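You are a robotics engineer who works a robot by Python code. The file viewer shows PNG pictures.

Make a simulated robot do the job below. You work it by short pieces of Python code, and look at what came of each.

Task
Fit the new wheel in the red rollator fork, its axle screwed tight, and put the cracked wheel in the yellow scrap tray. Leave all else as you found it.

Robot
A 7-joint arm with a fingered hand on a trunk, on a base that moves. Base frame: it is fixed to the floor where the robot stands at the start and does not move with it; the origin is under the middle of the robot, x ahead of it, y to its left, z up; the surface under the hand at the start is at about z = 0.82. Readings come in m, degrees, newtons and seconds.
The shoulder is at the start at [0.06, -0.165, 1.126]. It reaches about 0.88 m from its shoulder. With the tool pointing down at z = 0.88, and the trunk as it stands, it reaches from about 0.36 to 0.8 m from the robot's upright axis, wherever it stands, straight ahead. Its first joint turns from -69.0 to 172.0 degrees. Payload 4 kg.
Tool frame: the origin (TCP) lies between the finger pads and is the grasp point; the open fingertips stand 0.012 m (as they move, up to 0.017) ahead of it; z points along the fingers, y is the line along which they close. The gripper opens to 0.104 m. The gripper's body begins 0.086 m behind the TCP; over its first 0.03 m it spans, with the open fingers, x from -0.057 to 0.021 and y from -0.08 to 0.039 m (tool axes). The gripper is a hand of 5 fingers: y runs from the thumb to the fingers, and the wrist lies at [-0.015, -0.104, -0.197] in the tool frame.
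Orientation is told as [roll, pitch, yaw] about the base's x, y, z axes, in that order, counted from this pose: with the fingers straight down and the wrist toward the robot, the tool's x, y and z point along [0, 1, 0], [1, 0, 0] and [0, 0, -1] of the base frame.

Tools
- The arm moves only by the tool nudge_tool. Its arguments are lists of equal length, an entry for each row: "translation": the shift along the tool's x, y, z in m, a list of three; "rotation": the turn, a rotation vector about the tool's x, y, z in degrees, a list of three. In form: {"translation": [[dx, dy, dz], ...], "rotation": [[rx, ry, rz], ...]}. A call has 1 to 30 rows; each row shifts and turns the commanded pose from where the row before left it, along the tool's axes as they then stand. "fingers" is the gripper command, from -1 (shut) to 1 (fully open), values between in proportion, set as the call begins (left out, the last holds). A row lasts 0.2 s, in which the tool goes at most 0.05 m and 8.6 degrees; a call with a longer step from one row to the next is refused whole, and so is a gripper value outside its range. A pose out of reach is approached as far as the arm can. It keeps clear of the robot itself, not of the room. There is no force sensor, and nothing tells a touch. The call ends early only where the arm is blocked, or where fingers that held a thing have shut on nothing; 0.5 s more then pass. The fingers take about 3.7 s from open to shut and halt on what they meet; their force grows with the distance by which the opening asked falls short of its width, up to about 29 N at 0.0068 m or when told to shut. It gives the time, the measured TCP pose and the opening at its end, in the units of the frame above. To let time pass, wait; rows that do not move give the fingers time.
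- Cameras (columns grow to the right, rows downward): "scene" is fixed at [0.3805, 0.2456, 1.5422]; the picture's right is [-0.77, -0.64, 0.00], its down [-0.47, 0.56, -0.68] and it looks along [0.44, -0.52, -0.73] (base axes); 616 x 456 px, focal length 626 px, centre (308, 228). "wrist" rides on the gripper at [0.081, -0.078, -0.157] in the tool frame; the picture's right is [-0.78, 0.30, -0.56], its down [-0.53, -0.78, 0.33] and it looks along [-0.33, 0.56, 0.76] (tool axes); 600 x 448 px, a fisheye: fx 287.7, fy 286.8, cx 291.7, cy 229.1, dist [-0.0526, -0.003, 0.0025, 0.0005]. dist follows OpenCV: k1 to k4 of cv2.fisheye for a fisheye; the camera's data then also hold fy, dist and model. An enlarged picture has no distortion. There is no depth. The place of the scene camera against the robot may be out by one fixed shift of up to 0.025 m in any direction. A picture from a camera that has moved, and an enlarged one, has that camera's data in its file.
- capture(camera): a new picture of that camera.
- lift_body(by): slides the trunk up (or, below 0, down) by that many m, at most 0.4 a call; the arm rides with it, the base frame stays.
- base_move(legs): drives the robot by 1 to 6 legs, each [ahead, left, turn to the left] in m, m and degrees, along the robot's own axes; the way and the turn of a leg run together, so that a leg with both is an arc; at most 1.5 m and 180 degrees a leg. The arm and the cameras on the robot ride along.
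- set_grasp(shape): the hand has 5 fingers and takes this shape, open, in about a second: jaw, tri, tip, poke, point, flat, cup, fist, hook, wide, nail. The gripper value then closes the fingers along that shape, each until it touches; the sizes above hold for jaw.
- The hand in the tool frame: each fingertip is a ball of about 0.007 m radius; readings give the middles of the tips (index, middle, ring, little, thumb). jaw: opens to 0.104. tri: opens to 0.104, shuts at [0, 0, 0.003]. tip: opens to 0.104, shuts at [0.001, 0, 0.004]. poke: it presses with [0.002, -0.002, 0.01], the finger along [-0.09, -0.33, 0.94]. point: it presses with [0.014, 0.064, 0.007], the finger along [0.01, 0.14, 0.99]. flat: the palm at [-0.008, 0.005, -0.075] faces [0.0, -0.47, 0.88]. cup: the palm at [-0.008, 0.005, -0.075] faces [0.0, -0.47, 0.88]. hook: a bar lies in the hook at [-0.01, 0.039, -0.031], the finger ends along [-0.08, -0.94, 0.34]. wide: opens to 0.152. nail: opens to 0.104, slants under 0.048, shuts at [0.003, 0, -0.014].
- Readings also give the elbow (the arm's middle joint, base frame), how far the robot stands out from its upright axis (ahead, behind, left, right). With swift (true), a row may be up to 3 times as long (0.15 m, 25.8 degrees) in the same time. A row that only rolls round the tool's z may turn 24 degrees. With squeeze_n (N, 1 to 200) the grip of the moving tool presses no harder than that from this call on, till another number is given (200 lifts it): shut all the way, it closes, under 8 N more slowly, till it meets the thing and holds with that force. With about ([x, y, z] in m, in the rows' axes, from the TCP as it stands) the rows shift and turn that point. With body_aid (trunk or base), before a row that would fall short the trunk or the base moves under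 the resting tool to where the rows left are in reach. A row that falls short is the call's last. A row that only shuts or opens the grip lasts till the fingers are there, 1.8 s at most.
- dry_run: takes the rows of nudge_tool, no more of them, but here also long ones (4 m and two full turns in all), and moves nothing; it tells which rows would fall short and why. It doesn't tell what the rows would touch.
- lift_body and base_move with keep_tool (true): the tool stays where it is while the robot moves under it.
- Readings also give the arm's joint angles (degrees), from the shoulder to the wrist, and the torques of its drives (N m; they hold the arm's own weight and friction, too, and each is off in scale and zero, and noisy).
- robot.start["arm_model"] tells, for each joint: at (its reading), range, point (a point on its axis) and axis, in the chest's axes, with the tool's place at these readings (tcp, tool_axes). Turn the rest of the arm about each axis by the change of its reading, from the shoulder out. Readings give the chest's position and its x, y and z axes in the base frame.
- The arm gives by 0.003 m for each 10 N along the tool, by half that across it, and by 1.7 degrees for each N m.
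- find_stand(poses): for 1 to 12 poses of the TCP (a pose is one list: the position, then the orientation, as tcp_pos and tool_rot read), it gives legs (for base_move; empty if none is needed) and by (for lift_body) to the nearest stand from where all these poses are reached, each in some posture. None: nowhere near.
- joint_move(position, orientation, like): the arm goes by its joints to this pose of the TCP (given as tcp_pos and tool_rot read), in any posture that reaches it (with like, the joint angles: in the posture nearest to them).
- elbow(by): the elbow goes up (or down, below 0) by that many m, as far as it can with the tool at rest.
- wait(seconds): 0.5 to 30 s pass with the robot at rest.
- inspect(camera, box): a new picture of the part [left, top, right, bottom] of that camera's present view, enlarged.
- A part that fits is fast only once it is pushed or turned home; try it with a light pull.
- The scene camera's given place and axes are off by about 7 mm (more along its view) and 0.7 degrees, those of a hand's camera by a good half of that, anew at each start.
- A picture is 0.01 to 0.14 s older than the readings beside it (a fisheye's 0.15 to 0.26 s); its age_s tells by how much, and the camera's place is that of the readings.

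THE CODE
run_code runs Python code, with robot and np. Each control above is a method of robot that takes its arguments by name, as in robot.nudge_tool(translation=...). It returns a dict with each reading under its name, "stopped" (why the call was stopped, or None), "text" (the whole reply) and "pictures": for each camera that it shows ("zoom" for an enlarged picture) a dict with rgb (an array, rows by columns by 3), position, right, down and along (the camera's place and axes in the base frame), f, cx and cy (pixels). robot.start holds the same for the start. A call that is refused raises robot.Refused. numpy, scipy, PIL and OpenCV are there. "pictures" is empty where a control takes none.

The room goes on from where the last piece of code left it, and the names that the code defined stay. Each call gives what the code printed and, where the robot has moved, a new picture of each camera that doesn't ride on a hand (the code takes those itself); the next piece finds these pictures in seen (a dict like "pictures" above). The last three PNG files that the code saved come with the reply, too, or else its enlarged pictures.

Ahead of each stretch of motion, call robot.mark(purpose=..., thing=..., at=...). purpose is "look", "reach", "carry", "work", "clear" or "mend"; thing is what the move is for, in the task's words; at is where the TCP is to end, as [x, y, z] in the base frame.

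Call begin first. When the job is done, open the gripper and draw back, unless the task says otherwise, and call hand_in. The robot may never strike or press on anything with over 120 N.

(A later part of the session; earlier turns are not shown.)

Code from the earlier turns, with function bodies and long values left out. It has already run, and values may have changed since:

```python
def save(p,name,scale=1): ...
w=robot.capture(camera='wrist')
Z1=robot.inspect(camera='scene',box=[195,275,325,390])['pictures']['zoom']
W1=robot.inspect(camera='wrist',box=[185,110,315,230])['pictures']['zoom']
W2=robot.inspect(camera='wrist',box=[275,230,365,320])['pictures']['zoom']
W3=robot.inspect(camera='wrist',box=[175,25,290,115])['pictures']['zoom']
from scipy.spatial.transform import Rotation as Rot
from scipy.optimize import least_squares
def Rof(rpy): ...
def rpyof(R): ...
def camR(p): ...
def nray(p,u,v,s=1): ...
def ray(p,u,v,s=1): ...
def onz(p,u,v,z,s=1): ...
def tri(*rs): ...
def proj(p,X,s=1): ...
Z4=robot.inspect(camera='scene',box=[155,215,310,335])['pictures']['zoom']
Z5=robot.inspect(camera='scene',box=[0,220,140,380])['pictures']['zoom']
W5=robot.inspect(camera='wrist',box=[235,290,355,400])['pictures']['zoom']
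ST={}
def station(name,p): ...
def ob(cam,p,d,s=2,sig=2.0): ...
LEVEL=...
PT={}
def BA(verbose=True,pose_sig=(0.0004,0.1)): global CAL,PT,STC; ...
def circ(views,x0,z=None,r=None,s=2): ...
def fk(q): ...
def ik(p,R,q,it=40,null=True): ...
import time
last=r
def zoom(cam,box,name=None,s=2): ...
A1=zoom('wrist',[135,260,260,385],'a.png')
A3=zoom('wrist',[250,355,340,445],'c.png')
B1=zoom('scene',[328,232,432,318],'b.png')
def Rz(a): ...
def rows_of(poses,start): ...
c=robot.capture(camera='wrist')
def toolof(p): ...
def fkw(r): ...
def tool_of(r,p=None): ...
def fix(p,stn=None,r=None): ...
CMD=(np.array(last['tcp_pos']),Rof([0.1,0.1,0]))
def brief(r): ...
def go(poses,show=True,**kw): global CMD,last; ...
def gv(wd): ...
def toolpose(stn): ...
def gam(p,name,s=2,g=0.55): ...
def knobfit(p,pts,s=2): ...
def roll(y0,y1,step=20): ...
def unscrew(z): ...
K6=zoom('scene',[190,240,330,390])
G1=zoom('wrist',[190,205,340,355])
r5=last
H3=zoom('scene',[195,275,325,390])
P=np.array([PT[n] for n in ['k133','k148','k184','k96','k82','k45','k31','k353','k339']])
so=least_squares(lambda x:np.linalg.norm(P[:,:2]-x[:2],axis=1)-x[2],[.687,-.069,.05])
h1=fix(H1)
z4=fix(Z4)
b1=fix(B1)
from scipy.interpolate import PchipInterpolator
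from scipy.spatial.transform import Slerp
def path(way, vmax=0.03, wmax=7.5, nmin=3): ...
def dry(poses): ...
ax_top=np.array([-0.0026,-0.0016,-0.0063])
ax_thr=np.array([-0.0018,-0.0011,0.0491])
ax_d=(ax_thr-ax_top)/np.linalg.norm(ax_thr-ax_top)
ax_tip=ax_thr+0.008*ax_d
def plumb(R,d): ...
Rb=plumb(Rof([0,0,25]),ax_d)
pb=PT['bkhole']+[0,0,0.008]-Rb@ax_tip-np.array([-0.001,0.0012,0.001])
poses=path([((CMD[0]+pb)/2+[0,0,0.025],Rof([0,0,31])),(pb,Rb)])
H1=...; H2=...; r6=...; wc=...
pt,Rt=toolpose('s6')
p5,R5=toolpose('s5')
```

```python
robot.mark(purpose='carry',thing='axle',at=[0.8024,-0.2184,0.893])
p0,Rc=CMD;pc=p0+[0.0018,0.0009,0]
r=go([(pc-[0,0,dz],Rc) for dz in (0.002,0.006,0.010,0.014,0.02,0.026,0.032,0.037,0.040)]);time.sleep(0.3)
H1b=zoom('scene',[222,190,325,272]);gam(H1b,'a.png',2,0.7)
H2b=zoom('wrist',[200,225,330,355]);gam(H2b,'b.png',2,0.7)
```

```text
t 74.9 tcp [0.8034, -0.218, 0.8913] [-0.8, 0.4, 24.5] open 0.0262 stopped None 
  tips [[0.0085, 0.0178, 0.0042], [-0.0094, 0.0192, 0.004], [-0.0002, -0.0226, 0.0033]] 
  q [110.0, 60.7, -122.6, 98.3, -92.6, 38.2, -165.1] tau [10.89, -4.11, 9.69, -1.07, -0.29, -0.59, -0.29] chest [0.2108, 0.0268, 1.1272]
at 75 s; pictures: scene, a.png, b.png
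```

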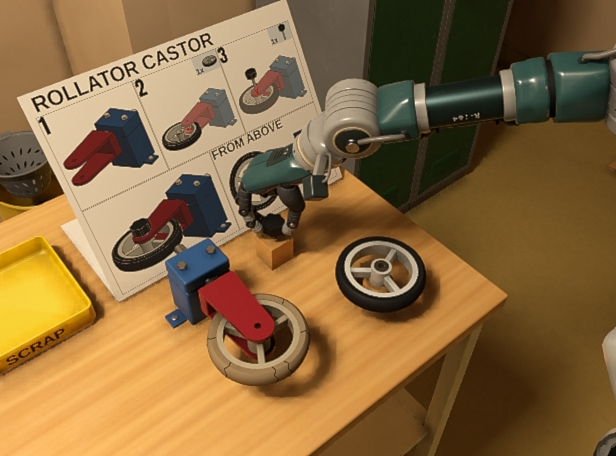

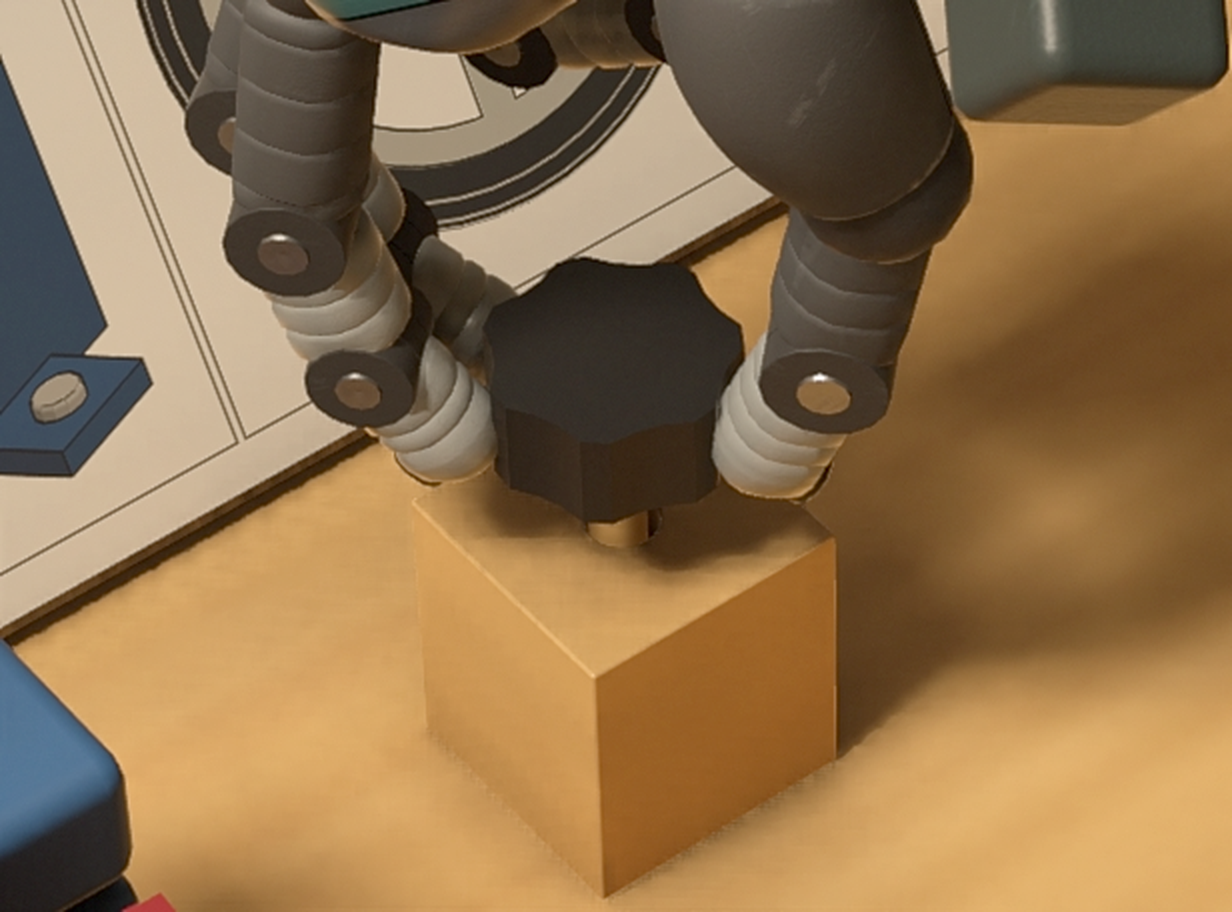

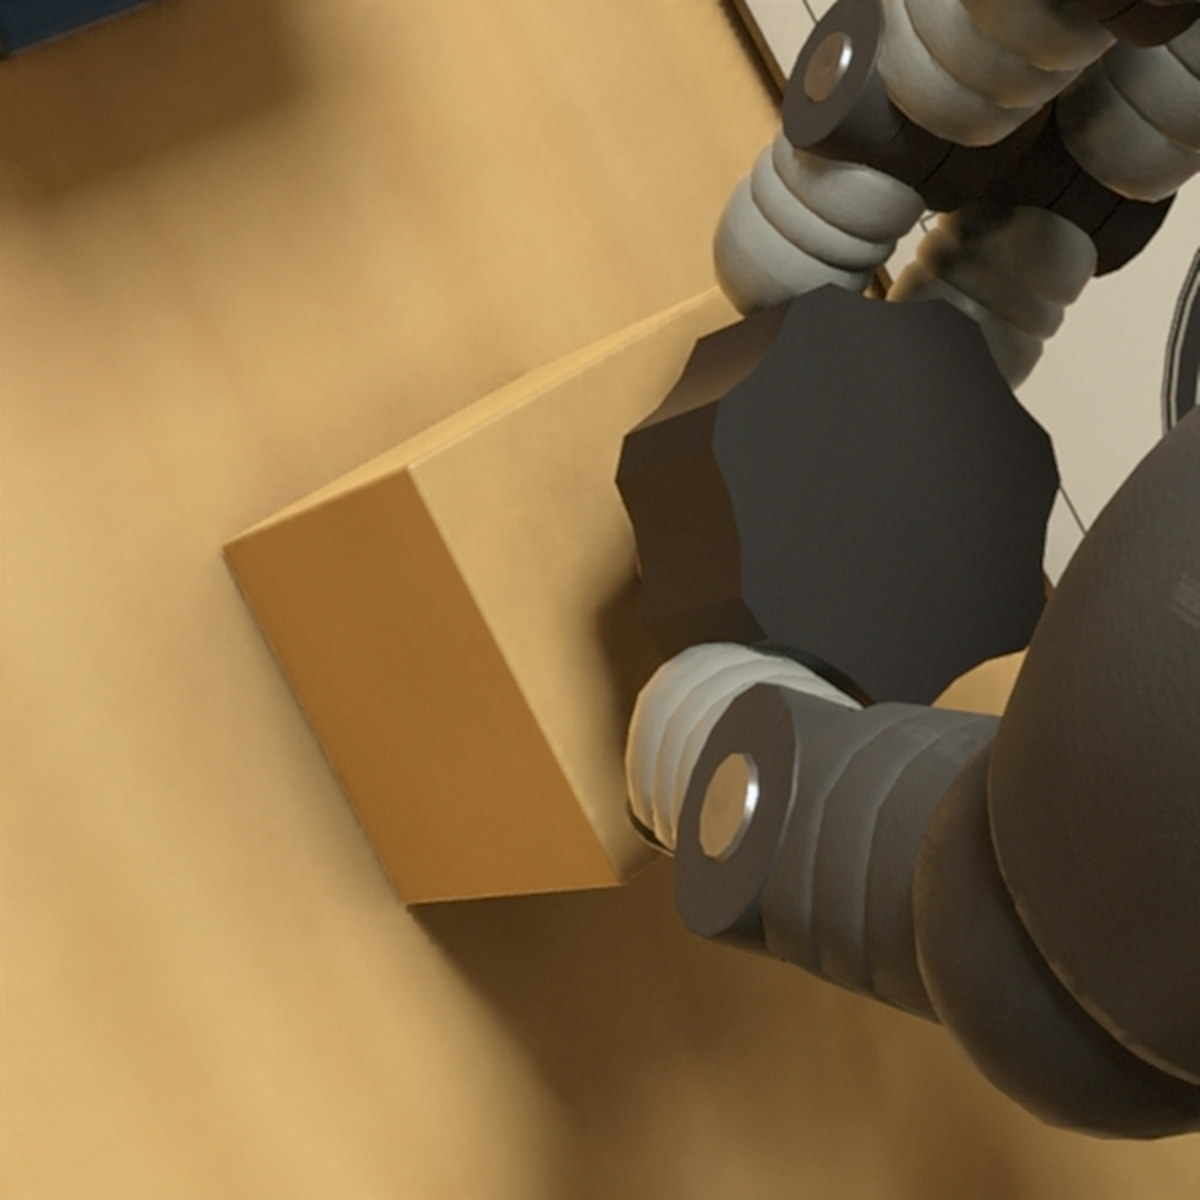

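```python
K6f=fix(K6);g1=fix(G1,'s5');p5,R5=toolpose('s5')
for n,a,b in [('IP',(764,216),(727,852)),('DIP',(426,272),(802,206)),('PIP',(369,189),(965,34))]:
    X,e=tri(ray(K6f,*a,2),ray(g1,*b,2));print(n,R5.T@(X-p5),e)
def zat(p,u,v,c,rad,far,s=2):
    o,d=ray(p,u+.5,v+.5,s);a=d[:2]@d[:2];b=2*d[:2]@(o[:2]-c);cc=(o[:2]-c)@(o[:2]-c)-rad**2
    t=(-b+(1 if far else -1)*np.sqrt(b*b-4*a*cc))/(2*a);return (o+t*d)[2].round(4)
b1=fix(B1);a3=fix(A3,'s1');w2=fix(W2,'s0');z1=fix(Z1);a1=fix(A1,'s1');w1=fix(W1,'s0');h3=fix(H3)
x,e=circ([(b1,[(296,365),(962,415),(600,138),(660,647)]),(a3,[(430,640),(883,565),(665,252),(630,928)]),(w2,[(368,520),(580,260),(800,402),(440,775),(420,345)])],[.64,-.26,.89,.043]);print('new inner',x,e);NW=x.copy()
print('new outer',circ([(b1,[(241,360),(1018,420),(600,97),(660,689)]),(a3,[(391,640),(916,560),(680,202),(620,992)]),(w2,[(324,520),(570,209),(878,451),(478,887)])],[.64,-.26,.89,.05]))
xh,e=circ([(b1,[(523,358),(741,370),(630,282),(635,447)]),(a3,[(611,590),(757,570),(692,466),(675,690)])],[.64,-.26,.89,.014]);print('hub top',xh,e)
print('rim bottom',zat(b1,590,236,x[:2],x[3],1),zat(a3,806,500,x[:2],x[3],1),'hub bottom',zat(b1,615,584,x[:2],xh[3],0),zat(a3,512,545,x[:2],xh[3],0),PT['nbore'])
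print('ped',circ([(b1,[(466,500),(600,619),(751,510)]),(a3,[(483,560),(520,430)]),(w2,[(407,590),(440,505)])],[.64,-.26,.86,.018]))
F=PT['fhole']
print('prong r',[np.linalg.norm(onz(h3,u,v,F[2],2)[:2]-F[:2]).round(4) for u,v in [(730,400),(600,517),(520,496),(680,490)]])
print('prong under',zat(h3,600,539,F[:2],0.021,0),'lower top',zat(h3,585,651,F[:2],0.021,0),'lower under',zat(h3,590,671,F[:2],0.021,0),'old hub bottom',zat(z1,585,612,F[:2],xh[3],0),F,PT['c3'])
print('tyre R',[np.linalg.norm(onz(z1,u,v,0.893,2)[:2]-F[:2]).round(4) for u,v in [(194,510),(1010,480)]],[np.linalg.norm(onz(b1,u,v,0.872,2)[:2]-x[:2]).round(4) for u,v in [(141,430),(1107,470)]])
P=np.array([onz(h3,u+.5,v+.5,PT['c3'][2],2) for u,v in [(265,495),(384,691),(714,728),(807,683),(939,455),(795,229)]]);so=least_squares(lambda x:np.linalg.norm(P[:,:2]-x[:2],axis=1)-x[2],[.687,-.069,.05]);print('old now',so.x);OW=so.x[:2]
```

```text
IP [ 0.0075 -0.0332 -0.0173] [0.0002, 0.0002]
DIP [ 0.018   0.025  -0.0107] [0.0002, 0.0002]
PIP [ 0.0199  0.0325 -0.0348] [0.0002, 0.0002]
new inner [ 0.6425 -0.2636  0.8816  0.0427] 0.00082
new outer (array([ 0.6426, -0.2633,  0.8826,  0.0495]), 0.00039)
hub top [ 0.6426 -0.2639  0.8855  0.0139] 0.00017
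rim bottom 0.862 0.8623 hub bottom 0.858 0.8582 [ 0.6425 -0.2635  0.887 ]
ped (array([ 0.6436, -0.2648,  0.8549,  0.0189]), 0.00032)
prong r [np.float64(0.0198), np.float64(0.0201), np.float64(0.0196), np.float64(0.02)]
prong under 0.9105 lower top 0.8797 lower under 0.8742 old hub bottom 0.8793 [ 0.6873 -0.0688  0.915 ] [ 0.6425 -0.0452  0.904 ]
tyre R [np.float64(0.0626), np.float64(0.0622)] [np.float64(0.0624), np.float64(0.0625)]
old now [ 0.686  -0.0679  0.051 ]
at 75 s; pictures: none, as the robot has not moved
```

```python
w3=fix(W3,'s0');z5=fix(Z5);ws1=fix(c['pictures']['wrist'],'s1');ws6=fix(wc,'s6')
# points on the top edge of each wall
E={'front':[(w3,[(300,503),(500,713),(700,924)]),(z5,[(20,768),(250,636),(470,511)]),(ws1,[(325,272)])],
   'right':[(w3,[(860,946),(1030,833)]),(z5,[(290,162),(480,422)]),(ws1,[(455,290)])],
   'back':[(w3,[(720,389),(1030,733)]),(z5,[(20,184),(170,111)]),(ws1,[(450,190)])],
   'left':[(w3,[(310,413),(590,333)]),(ws1,[(300,193),(365,158)]),(ws6,[(400,31)])]}
def f(x):
    a=np.radians(x[2]);u=np.array([np.cos(a),np.sin(a)]);v=np.array([-u[1],u[0]]);o=[]
    for k,(n,h) in dict(front=(-u,x[3]),back=(u,x[3]),left=(v,x[4]),right=(-v,x[4])).items():
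        for p,pts in E[k]:
            for q in pts: o.append((onz(p,q[0]+.5,q[1]+.5,x[5],2)[:2]-x[:2])@n-h)
    return np.array(o)
so=least_squares(f,[1.0,.09,-10,.08,.08,.856],x_scale=[.001,.001,1,.001,.001,.001]);print(so.x,np.abs(so.fun).max());TRAY=so.x
TAU=19
def gripR(az,tau=TAU):
    # tool y points outward at azimuth az; the top of the hand leans outward by tau
    return Rof([0,0,az])@Rot.from_euler('x',tau,degrees=True).as_matrix()
print(gripR(0))
def uaz(a): return np.array([np.cos(np.radians(a)),np.sin(np.radians(a)),0])
ch=np.array([0.2119+0.002,0.0285-0.003,1.1264-0.001])
q=np.array([109.4,21.1,-118.2,86.6,-57.8,106.2,19.4])
for n,cen,az in [('old',[*OW,.893],-160),('out',[*(OW+0.092*uaz(140)[:2]),.893],-160),('new',[.6426,-.2635,.872],-141),('pre',[*(F[:2]+0.092*uaz(219)[:2]),.893],-141)]:
    qq,e=ik(np.array(cen)+0.052*uaz(az)-ch,gripR(az),q,80);print(n,qq.round(),round(e,4))
for dx,dy,dz in [(0,0,0),(0.05,0.1,0),(0.08,0.15,0),(0.1,0.2,0),(0.12,0.2,0)]:
    o=[]
    for az in (-55,-145,-235):
        for tau in (19,12):
            qq,e=ik(np.array([*TRAY[:2],.845])+0.038*uaz(az)-ch-[dx,dy,dz],gripR(az,tau),q,80,null=False);o.append((az,tau,round(qq[3]),round(float(e),3)))
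    print((dx,dy,dz),o)
```

```text
[  1.0067   0.0911 -10.2426   0.0844   0.0841   0.8543] 0.003813309687405869
[[ 0.      0.9455 -0.3256]
 [ 1.      0.      0.    ]
 [ 0.     -0.3256 -0.9455]]
old [ 101.   41. -106.  112.  -72.   91.   48.] 0.0
out [ 101.   34. -104.  123.  -70.   86.   65.] 0.0
new [ 91.  76. -97. 119. -92. 102.   3.] 0.0
pre [ 102.   58. -107.  129.  -80.   97.   30.] 0.0
(0, 0, 0) [(-55, 19, 19, 0.096), (-55, 12, 5, 0.087), (-145, 19, 19, 0.1), (-145, 12, 19, 0.125), (-235, 19, 19, 0.122), (-235, 12, 19, 0.13)]
(0.05, 0.1, 0) [(-55, 19, 2, 0.029), (-55, 12, 2, 0.019), (-145, 19, 19, 0.029), (-145, 12, 19, 0.053), (-235, 19, 19, 0.051), (-235, 12, 19, 0.062)]
(0.08, 0.15, 0) [(-55, 19, 27, 0.0), (-55, 12, 36, 0.0), (-145, 19, 25, 0.0), (-145, 12, 19, 0.016), (-235, 19, 19, 0.014), (-235, 12, 19, 0.027)]
(0.1, 0.2, 0) [(-55, 19, 43, 0.0), (-55, 12, 50, 0.0), (-145, 19, 43, 0.0), (-145, 12, 27, 0.0), (-235, 19, 28, 0.0), (-235, 12, 4, 0.003)]
(0.12, 0.2, 0) [(-55, 19, 53, 0.0), (-55, 12, 59, 0.0), (-145, 19, 53, 0.0), (-145, 12, 41, 0.0), (-235, 19, 42, 0.0), (-235, 12, 32, 0.0)]
at 75 s; pictures: none, as the robot has not moved
```

```python
robot.mark(purpose='carry',thing='axle',at=[0.8024,-0.2184,0.887])
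p0,Rc=CMD
r=go([(p0+[-0.0003,-0.0004,-0.003],Rc),(p0+[-0.0003,-0.0004,-0.005],Rc)])
robot.mark(purpose='clear',thing='axle',at=[0.80,-0.218,0.93])
r=go([CMD],fingers=gv(0.05));time.sleep(0.2)
H1c=zoom('scene',[222,190,325,272]);gam(H1c,'a.png',2,0.7)
AZ=-160;Rg=gripR(AZ);th=np.array([0,-0.023,0.003])
pg=np.r_[OW,0.8985]+0.033*uaz(AZ)-Rg@th
OFF=np.array([0.0,0.001,0.001])
p0=CMD[0]
P1=[(p0+[0,0,0.012],Rc),(p0+[0,0,0.035],Rof([0,0,24])),(p0+[-0.004,0.004,0.055],Rof([0,0,18]))]
r=go(P1,show=False)
robot.mark(purpose='reach',thing='cracked wheel',at=pg.tolist())
poses=path([([0.72,-0.16,0.965],gripR(-70,9)),(pg+[0.004,-0.004,0.05]-OFF,gripR(-152,18)),(pg+[0,0,0.028]-OFF,Rg)],wmax=8)
if dry(poses):
    r=go(poses,fingers=gv(0.028));time.sleep(0.3);r7=last
    J1=zoom('scene',[195,275,325,390]);gam(J1,'b.png',2,0.7)
    J2=zoom('wrist',[130,215,370,447]);gam(J2,'c.png',2,0.7)
```

```text
t 75.8 tcp [0.8025, -0.2184, 0.8873] [-0.8, 0.4, 24.5] open 0.0262 stopped None 
  tips [[0.0085, 0.0178, 0.0042], [-0.0094, 0.0192, 0.004], [-0.0002, -0.0226, 0.0033]] 
  q [109.3, 60.8, -122.7, 98.1, -93.2, 37.5, -165.0] tau [10.77, -4.72, 9.41, -0.77, -0.32, -0.68, -0.31] chest [0.2107, 0.0268, 1.1272]
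t 77.5 tcp [0.8025, -0.2183, 0.8874] [-0.8, 0.4, 24.5] open 0.0499 stopped None 
  tips [[0.0075, 0.0316, 0.0042], [-0.0085, 0.0324, 0.0039], [-0.0009, -0.0334, 0.0033]] 
  q [109.3, 60.7, -122.7, 98.1, -93.1, 37.5, -164.9] tau [10.6, -4.08, 9.32, -1.02, -0.23, -0.54, -0.32] chest [0.2107, 0.0268, 1.1272]
every row is in reach
t 83.8 tcp [0.6324, -0.0864, 0.921] [-0.2, 18.7, -160.2] open 0.0276 stopped None 
  tips [[0.0081, 0.0211, 0.0044], [-0.0092, 0.0203, 0.0042], [0.0, -0.0213, 0.0028]] 
  q [117.8, 37.7, -121.2, 113.2, -61.0, 82.9, 43.8] tau [10.52, -1.72, 6.44, -1.28, 0.1, 0.35, -0.35] chest [0.2124, 0.0288, 1.1262]
at 84 s; pictures: scene, a.png, b.png, c.png
```

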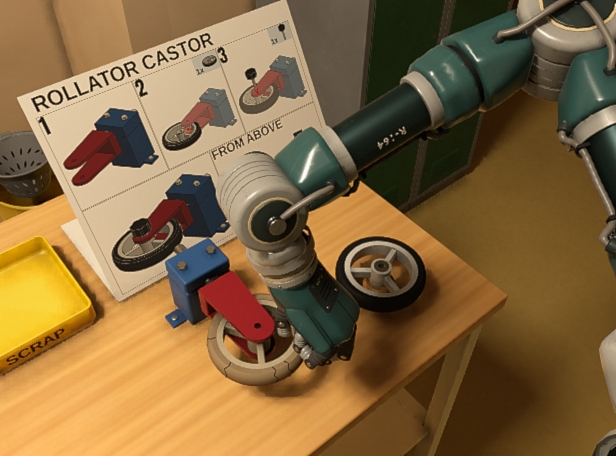

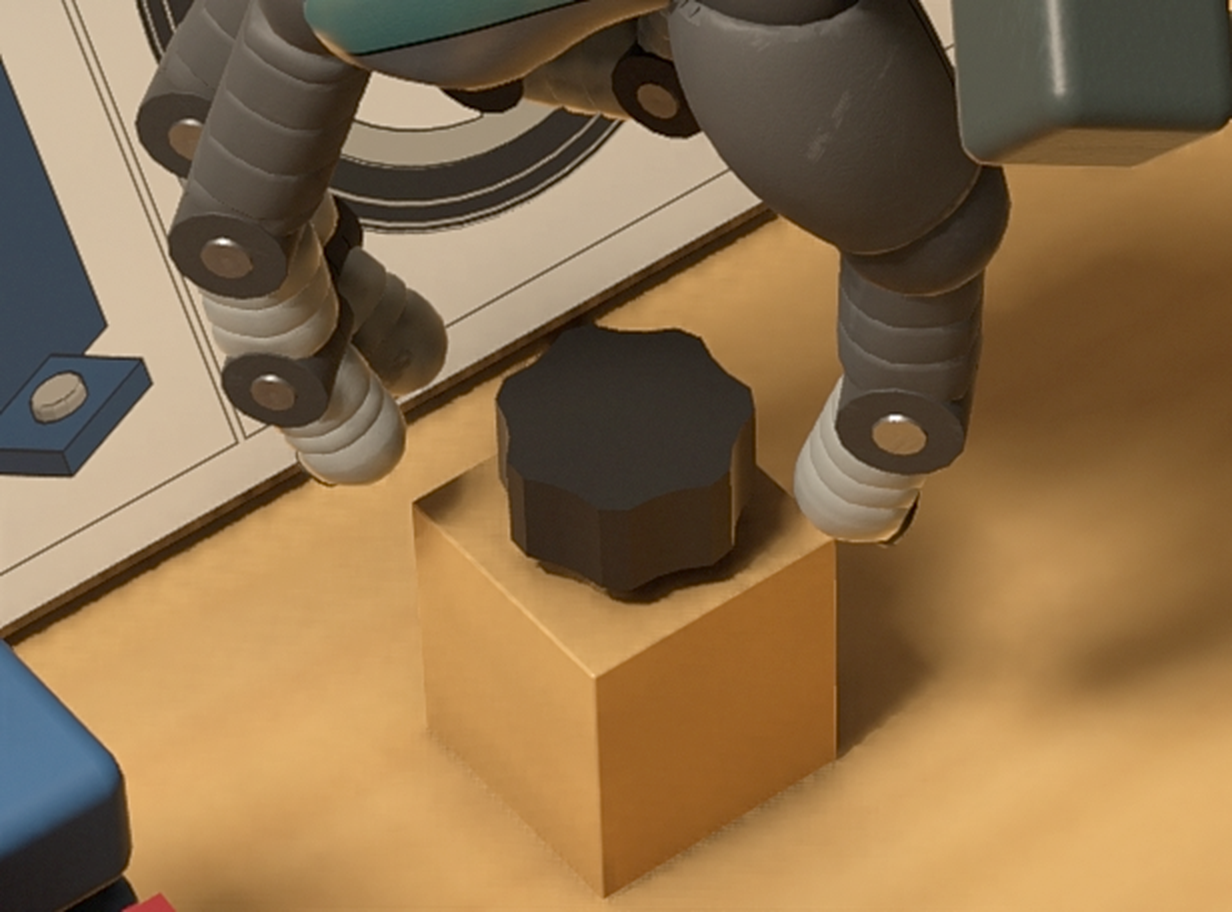

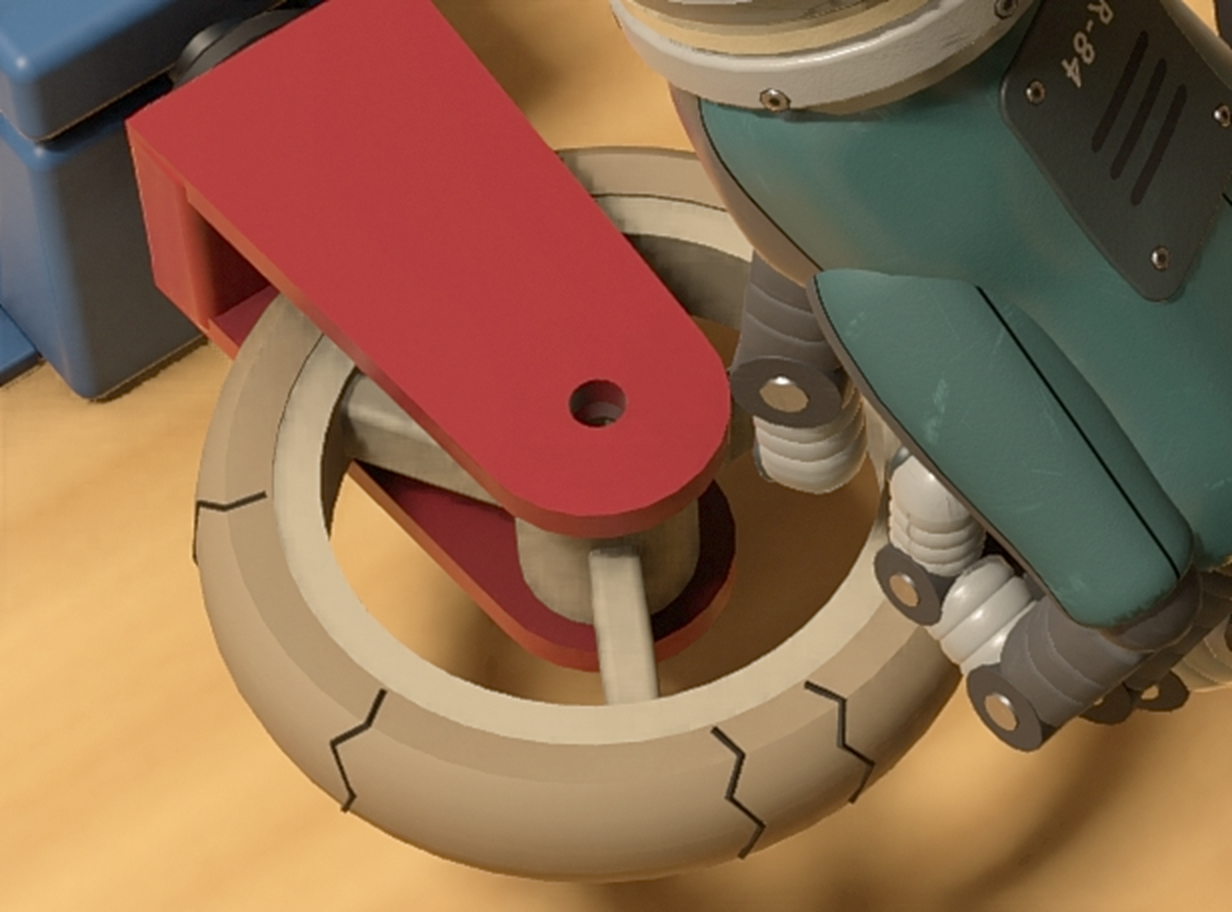

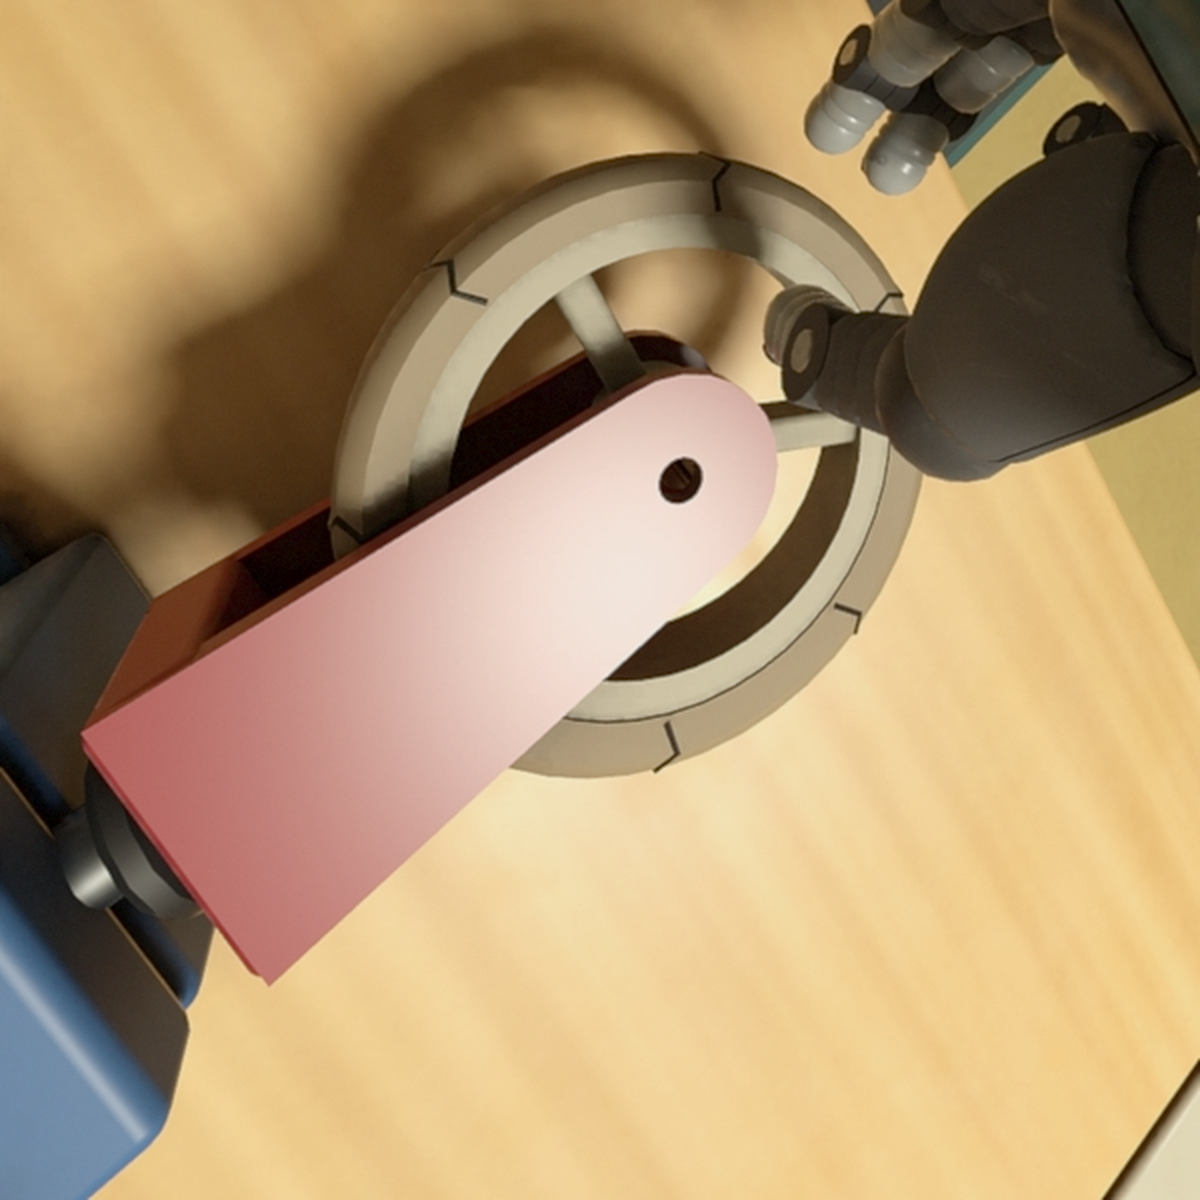

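```python
ST['s7']=tool_of(r7,J2)
ob('s7',J2,dict(fhole=(681,480),redR=(82,733),redL=(269,987),d1=(668,723),d2=(836,606),d5=(717,210),d6=(487,301)),sig=1.5)
LEVEL.append(['d1','d2','d3','d4','d5','d6'])
BA(['bkhole','fhole','nbore','c1','d1','c5','d5'],pose_sig=(0.0008,0.12))
F=PT['fhole'];P=np.array([PT['d%d'%i] for i in range(1,7)]);so=least_squares(lambda x:np.linalg.norm(P[:,:2]-x[:2],axis=1)-x[2],[.687,-.069,.05]);OW=so.x[:2];print(so.x,P[:,2])
pt,Rt=toolpose('s7');print(pt,rpyof(Rt),'off',pt-CMD[0])
def tips(pt,Rt,r,c):
    for i in (0,1,4):
        X=pt+Rt@np.array(r['fingertips'][i]);print(i,X,'r wheel',np.linalg.norm(X[:2]-c[:2]).round(4),'r fork',np.linalg.norm(X[:2]-F[:2]).round(4),'az',np.degrees(np.arctan2(*(X[:2]-c[:2])[::-1])).round(1))
tips(pt,Rt,r7,OW)
X=pt+Rt@np.array([0,-0.0324,-0.0175]);print('IP',X,np.linalg.norm(X[:2]-F[:2]))
print(proj(fix(J1),pt+Rt@np.array(r7['fingertips'][4]),2))
```

```text
scene [-0.0131 -0.0188 -0.0064] [-1.046   0.0678  0.4862] hand [-0.0008  0.0011  0.0004] [0.1932 0.3334 0.0175] sd [0.0006 0.0006 0.0006] rms 0.6689690191228418
bad [('s6', 'redR', np.float64(2.9))]
s0 [ 0.     -0.0007  0.    ] [-0.0337 -0.022  -0.0141]
s1 [-0.0001  0.0001  0.0005] [0.0384 0.0489 0.0049]
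s2 [ 0.0017 -0.0004 -0.0007] [0.0138 0.0125 0.0099]
s4 [-0.0009  0.0003  0.    ] [ 0.0239 -0.0127 -0.144 ]
s5 [ 0.0005  0.0004 -0.0017] [-0.0274  0.0352 -0.0021]
s6 [-0.0007  0.      0.0005] [ 0.0076 -0.0453  0.1264]
s7 [-0.0001  0.0002  0.0008] [-0.0095 -0.0118 -0.0131]
bkhole [ 0.8023 -0.2212  0.8667] [0.0009 0.0007 0.0012]
fhole [ 0.6874 -0.069   0.9146] [0.0005 0.0004 0.0008]
nbore [ 0.6426 -0.2637  0.8868] [0.0008 0.0009 0.0013]
c1 [ 0.721  -0.0305  0.9036] [0.0006 0.0004 0.0009]
d1 [ 0.7194 -0.0293  0.9038] [0.0006 0.0005 0.0009]
c5 [ 0.649  -0.1025  0.904 ] [0.0005 0.0004 0.0009]
d5 [ 0.6475 -0.1013  0.9037] [0.0005 0.0004 0.0009]
[ 0.6861 -0.0679  0.0511] [0.9038 0.9038 0.9037 0.9037 0.9037 0.9037]
[ 0.6323 -0.0862  0.9218] [  -0.1274   18.7291 -160.193 ] off [-0.0014  0.0017  0.0009]
0 [ 0.6176 -0.1001  0.9108] r wheel 0.0757 r fork 0.0765 az -154.8
1 [ 0.6123 -0.0836  0.9113] r wheel 0.0754 r fork 0.0765 az -168.0
4 [ 0.6521 -0.0791  0.9259] r wheel 0.0358 r fork 0.0367 az -161.8
IP [ 0.6559 -0.0777  0.9487] 0.032743804762115684
[[816.8546 446.7071]]
at 84 s; pictures: none, as the robot has not moved
```

```python
p0,Rc=CMD;pc=p0-0.0025*uaz(AZ)+0.0009*uaz(AZ+90)
robot.mark(purpose='reach',thing='cracked wheel',at=(pc-[0,0,0.027]).tolist())
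r=go([(pc-[0,0,dz],Rc) for dz in (0.003,0.010,0.018,0.024,0.0268)])
r=go([CMD],fingers=-1,squeeze_n=18);time.sleep(0.3);r8=last
J1=zoom('scene',[195,275,325,390]);gam(J1,'b.png',2,0.7)
J2=zoom('wrist',[190,215,390,415]);gam(J2,'c.png',2,0.7)
```

```text
t 85.1 tcp [0.6352, -0.0867, 0.8948] [-0.3, 18.7, -160.1] open 0.0276 stopped None 
  tips [[0.0081, 0.0211, 0.0044], [-0.0092, 0.0203, 0.0042], [0.0, -0.0213, 0.0028]] 
  q [114.7, 37.1, -122.4, 112.7, -63.9, 80.4, 43.9] tau [11.03, -2.61, 6.66, -1.58, 0.17, 0.37, -0.33] chest [0.2125, 0.0288, 1.1262]
t 86.6 tcp [0.6346, -0.0872, 0.8935] [-0.1, 18.5, -160.1] open 0.0144 stopped None 
  tips [[0.0086, 0.0134, 0.0042], [-0.0101, 0.013, 0.0048], [0.0003, -0.0155, 0.0031]] 
  q [114.6, 37.0, -122.4, 112.7, -63.9, 80.4, 43.9] tau [11.74, -2.4, 7.71, -1.72, 0.16, 0.4, -0.31] chest [0.2126, 0.0288, 1.1262]
at 87 s; pictures: scene, b.png, c.png
```

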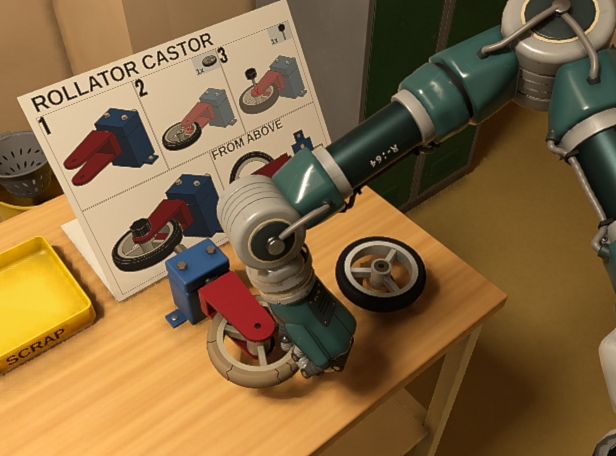

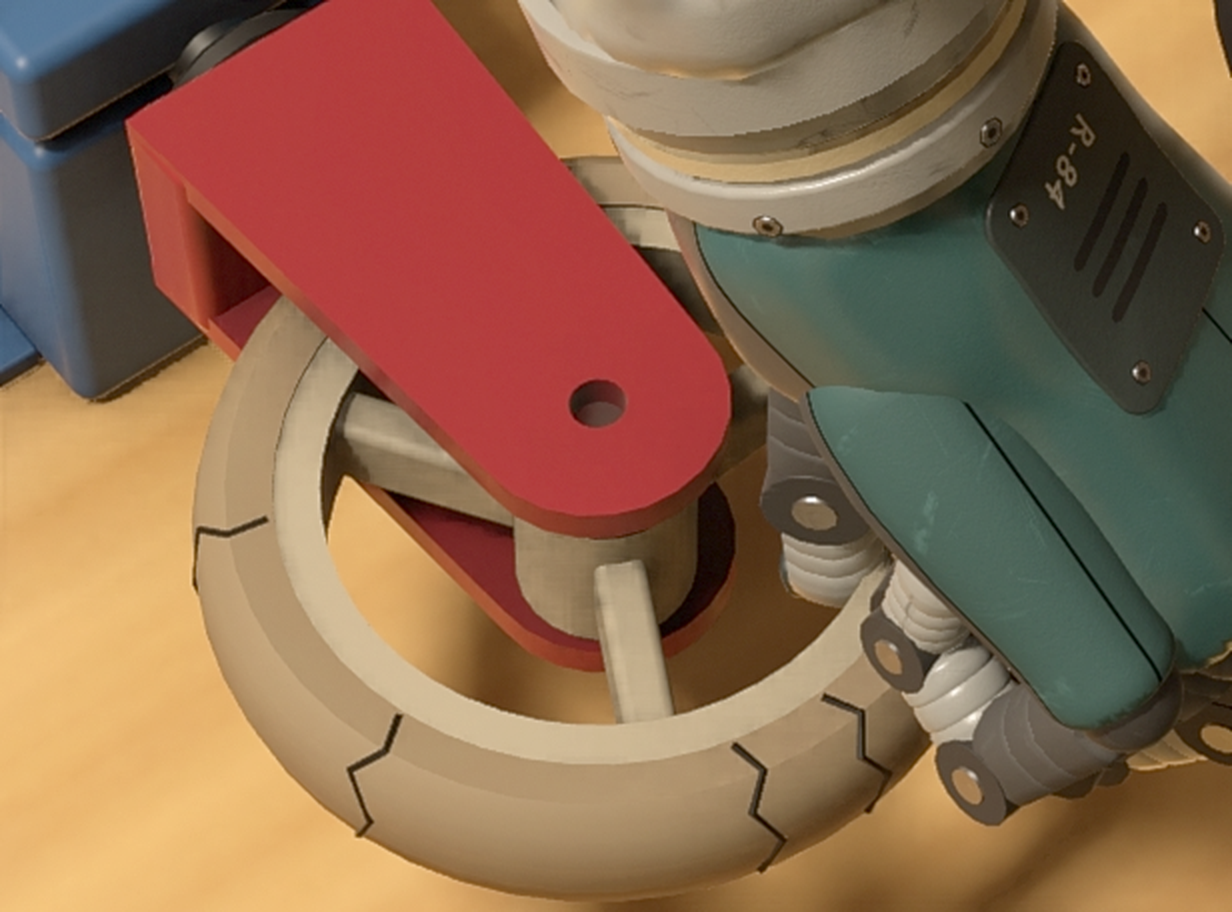

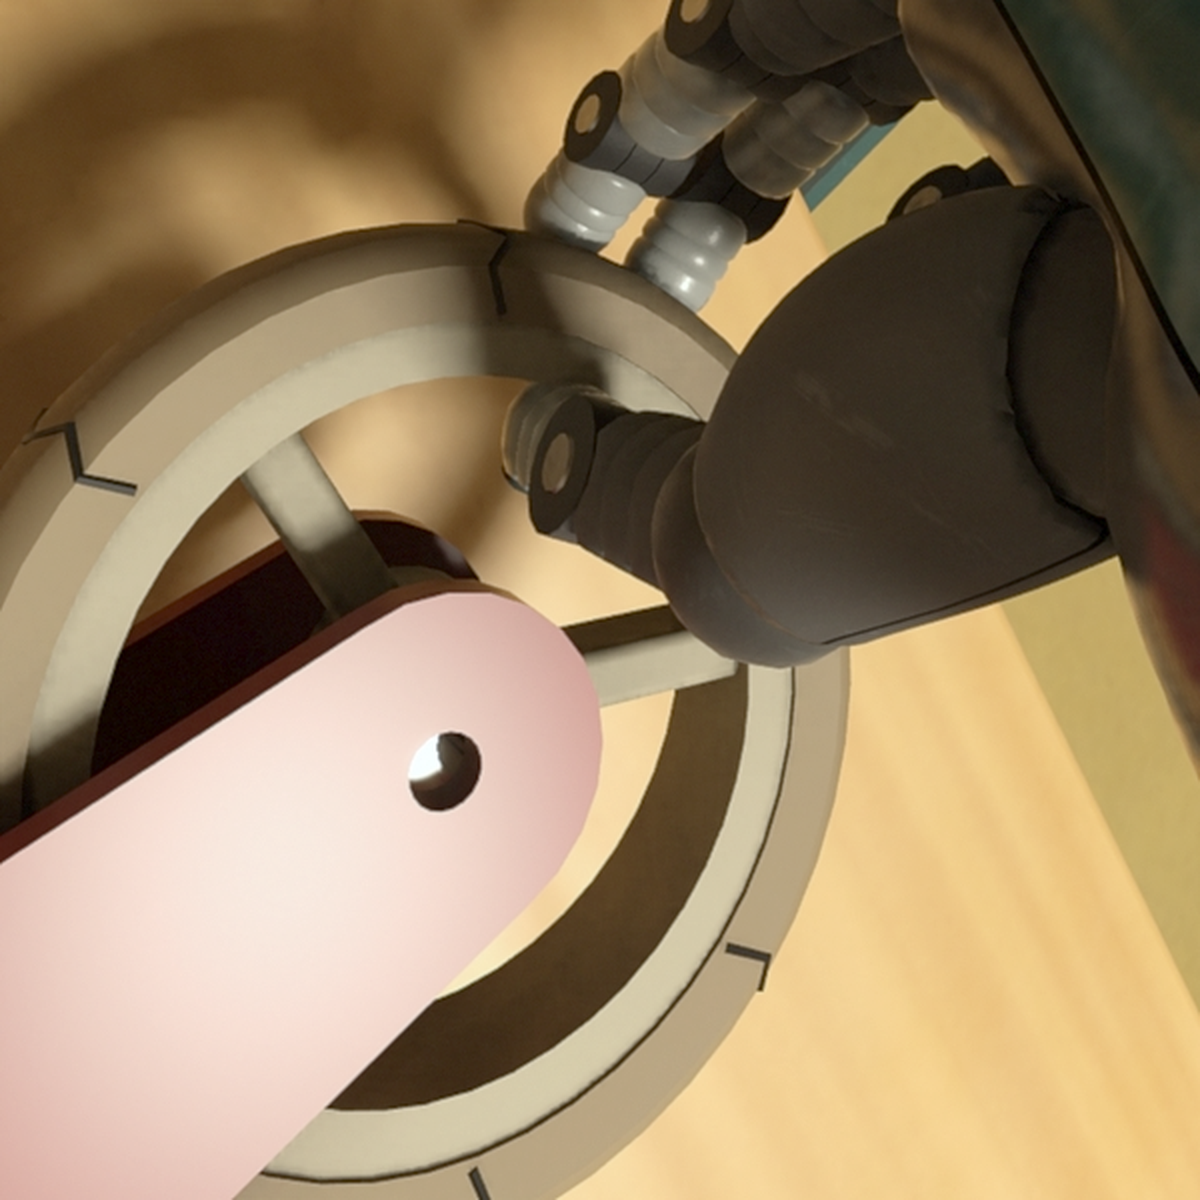

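```python
def locate(views,r,s=2):
    pt,Rt=tool_of(r,views[0][0])
    def cam(x):
        R=Rot.from_rotvec(x[3:]).as_matrix()@Rt;return pt+x[:3],R
    def f(x):
        P,R=cam(x);C=P+R@CAL['hp'];RC=R@CAL['hR'];o=[x[:3]/0.0009,x[3:]/np.radians(0.12)]
        for p,d in views:
            for n,(u,v) in d.items():
                q=RC.T@(PT[n]-C);o.append((q/np.linalg.norm(q)-nray(p,u+.5,v+.5,s))/0.0008)
        return np.concatenate(o)
    so=least_squares(f,np.zeros(6),x_scale=1e-3);print('locate',so.x[:3],np.degrees(so.x[3:]),'max res',np.abs(so.fun).max().round(1));return cam(so.x)
def withpose(p,T):
    q=dict(p);R=T[1]@CAL['hR'];q.update(position=T[0]+T[1]@CAL['hp'],right=R[:,0],down=R[:,1],along=R[:,2]);return q
OWc=np.r_[OW,0.9037];OWM={i:PT['d%d'%i]-OWc for i in range(1,7)}
def rigid(M,views,c0,R0_=np.eye(3),s=2):
    def f(x):
        R=Rot.from_rotvec(x[3:]).as_matrix()@R0_
        return np.concatenate([proj(p,x[:3]+R@M[k],s)[0]-np.array(uv)-.5 for p,d in views for k,uv in d.items()])
    so=least_squares(f,np.r_[c0,0,0,0],x_scale=1e-3);R=Rot.from_rotvec(so.x[3:]).as_matrix()@R0_
    print('centre',so.x[:3],'normal',R[:,2],'tilt',np.degrees(np.arccos(abs(R[2,2]))).round(2),'res px',np.abs(so.fun).max().round(1));return so.x[:3],R
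T8=locate([(J2,dict(fhole=(445,771)))],r8)
cw,Rw=rigid(OWM,[(fix(J1),{1:(267,520),2:(400,715),3:(735,745),4:(824,697)}),(withpose(J2,T8),{1:(473,1170),2:(728,947),5:(502,314),6:(136,490)})],OWc)
print('in tool',T8[1].T@(cw-T8[0]),T8[1].T@Rw[:,2])
if np.degrees(np.arccos(Rw[2,2]))<3:
    robot.mark(purpose='carry',thing='cracked wheel',at=[0.975,0.07,0.845])
    p0,Rc=CMD;dz=0.9047-cw[2]
    r=go([(p0+d*uaz(150)+[0,0,dz],Rc) for d in (0.002,0.008,0.018,0.03,0.045,0.06,0.075,0.088,0.095,0.097)]);time.sleep(0.3);r9=last
    J1=zoom('scene',[200,300,370,450]);gam(J1,'b.png',2,0.7)
    J2=zoom('wrist',[190,215,390,415]);gam(J2,'c.png',2,0.7)
```

```text
locate [-0.0004  0.0005  0.0003] [-0.0018 -0.0069  0.0104] max res 0.6
centre [ 0.6834 -0.0657  0.9047] normal [-0.0348 -0.0019  0.9994] tilt 1.99 res px 3.1
in tool [-0.003  -0.0541  0.0066] [-0.011  -0.286  -0.9582]
t 89.3 tcp [0.5515, -0.0368, 0.8938] [-0.1, 18.7, -160.1] open 0.0139 stopped None 
  tips [[0.0082, 0.0123, 0.0041], [-0.0089, 0.012, 0.0045], [0.0013, -0.0173, 0.0028]] 
  q [115.8, 31.8, -120.0, 126.5, -63.0, 73.2, 60.6] tau [9.98, -1.54, 6.59, -1.27, 0.23, 0.31, -0.32] chest [0.2123, 0.0291, 1.1263]
at 89 s; pictures: scene, b.png, c.png
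```

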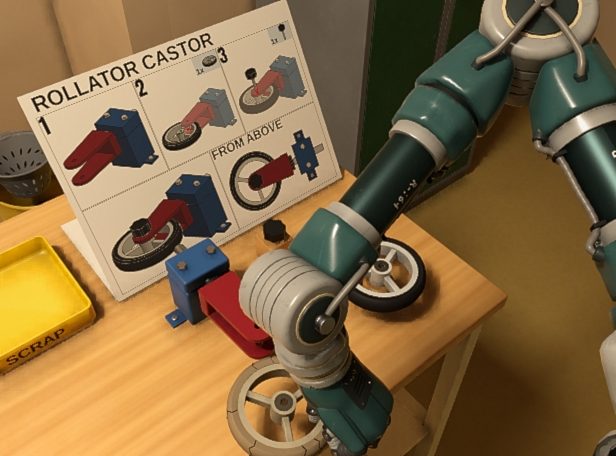

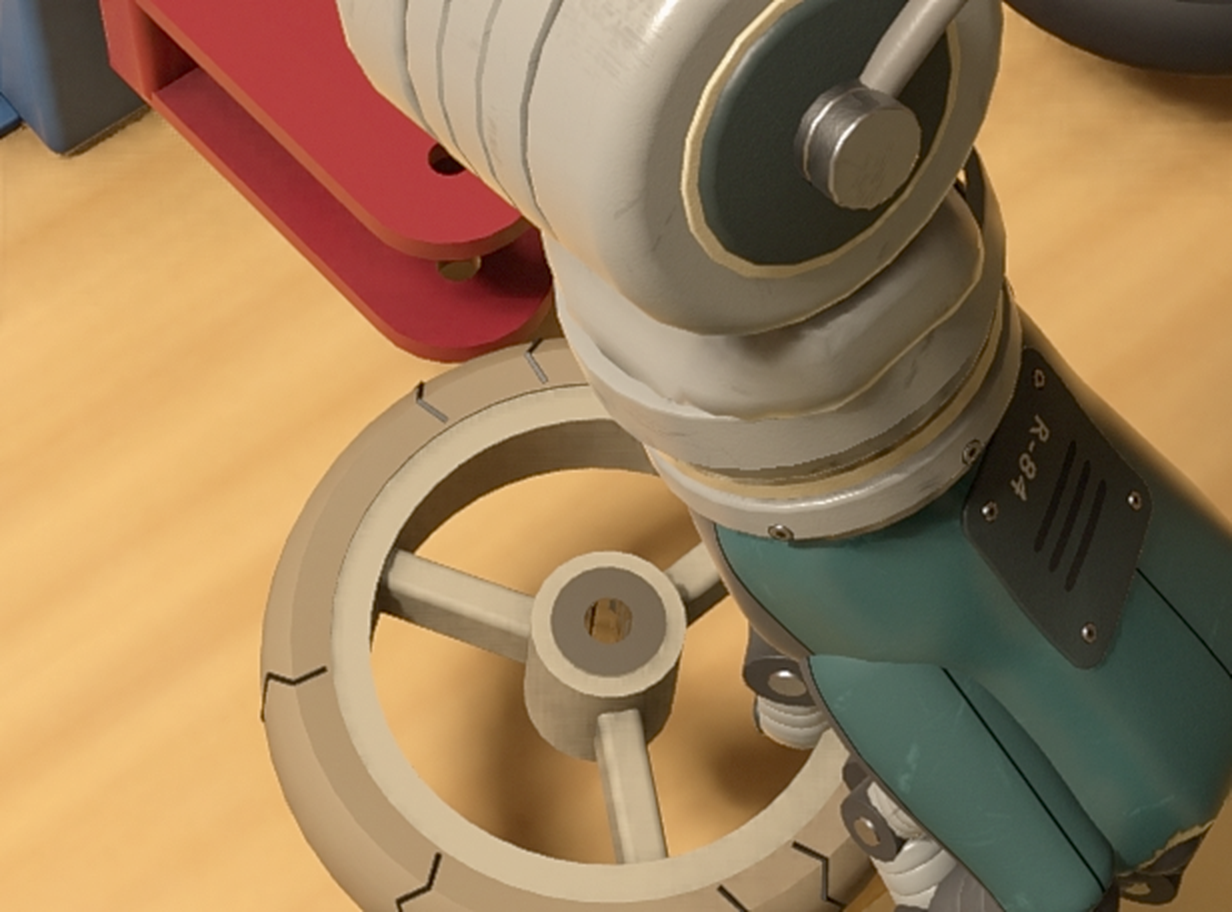

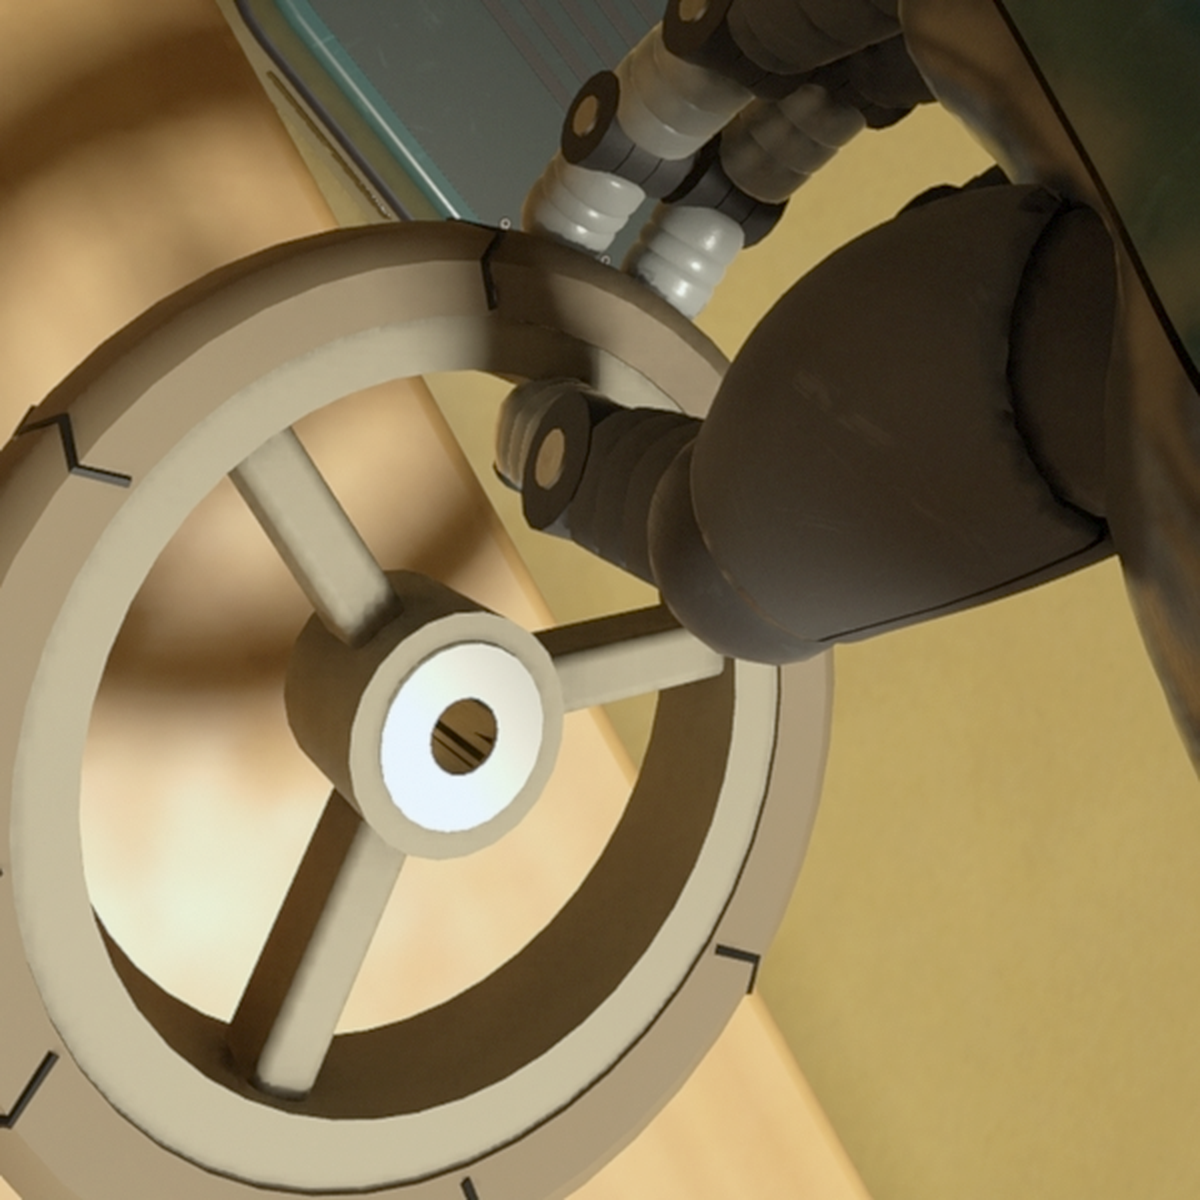

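```python
T9=tool_of(r9,J2)
cw,Rw=rigid(OWM,[(withpose(J2,T9),{1:(466,1180),2:(717,949),5:(493,307),6:(130,482)})],[0.6,-0.017,0.904])
print('in tool',T9[1].T@(cw-T9[0]),T9[1].T@Rw[:,2])
cw,Rw=rigid(OWM,[(fix(J1),{1:(326,670),2:(439,854),3:(721,887),4:(794,844)}),(withpose(J2,T9),{1:(466,1180),2:(717,949),5:(493,307),6:(130,482)})],[0.6,-0.017,0.904])
wt=T9[1].T@(cw-T9[0]);nt=T9[1].T@Rw[:,2];print('in tool',wt,nt)
print('bore top',Rw.T@(tri(ray(fix(J1),608.5,620.5,2),ray(withpose(J2,T9),464.5,736.5,2))[0]-cw))
print('lower hole',onz(fix(J1),459,262,0.879,2),F)
w5=fix(W5,'s0');wf=fix(w['pictures']['wrist'],'s0')
for z in (0.15,0.2,0.25,0.3): print(z,onz(w5,33,588,z,2),onz(wf,125,325,z,1.5),onz(wf,230,430,z,1.5))
print('leg feet',onz(wf,300,522,0,1.5),onz(wf,135,378,0,1.5))
```

```text
centre [ 0.6011 -0.0167  0.9047] normal [-0.0898 -0.0045  0.996 ] tilt 5.16 res px 0.8
in tool [-0.002  -0.0541  0.0068] [-0.0272 -0.2374 -0.971 ]
centre [ 0.6008 -0.0173  0.9056] normal [-0.099   0.0051  0.9951] tilt 5.69 res px 5.5
in tool [-0.0015 -0.054   0.0057] [-0.0393 -0.232  -0.9719]
bore top [-0.0003 -0.0001  0.0033]
lower hole [ 0.6868 -0.0686  0.879 ] [ 0.6874 -0.069   0.9146]
0.15 [ 0.5677 -0.4473  0.15  ] [0.7085 0.3302 0.15  ] [ 0.6393 -0.0584  0.15  ]
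0.2 [ 0.5615 -0.4279  0.2   ] [0.6958 0.3134 0.2   ] [ 0.6298 -0.0572  0.2   ]
0.25 [ 0.5553 -0.4086  0.25  ] [0.683  0.2966 0.25  ] [ 0.6203 -0.0559  0.25  ]
0.3 [ 0.5491 -0.3893  0.3   ] [0.6703 0.2798 0.3   ] [ 0.6107 -0.0546  0.3   ]
leg feet [ 0.526  -0.3586  0.    ] [0.6366 0.2597 0.    ]
at 89 s; pictures: none, as the robot has not moved
```

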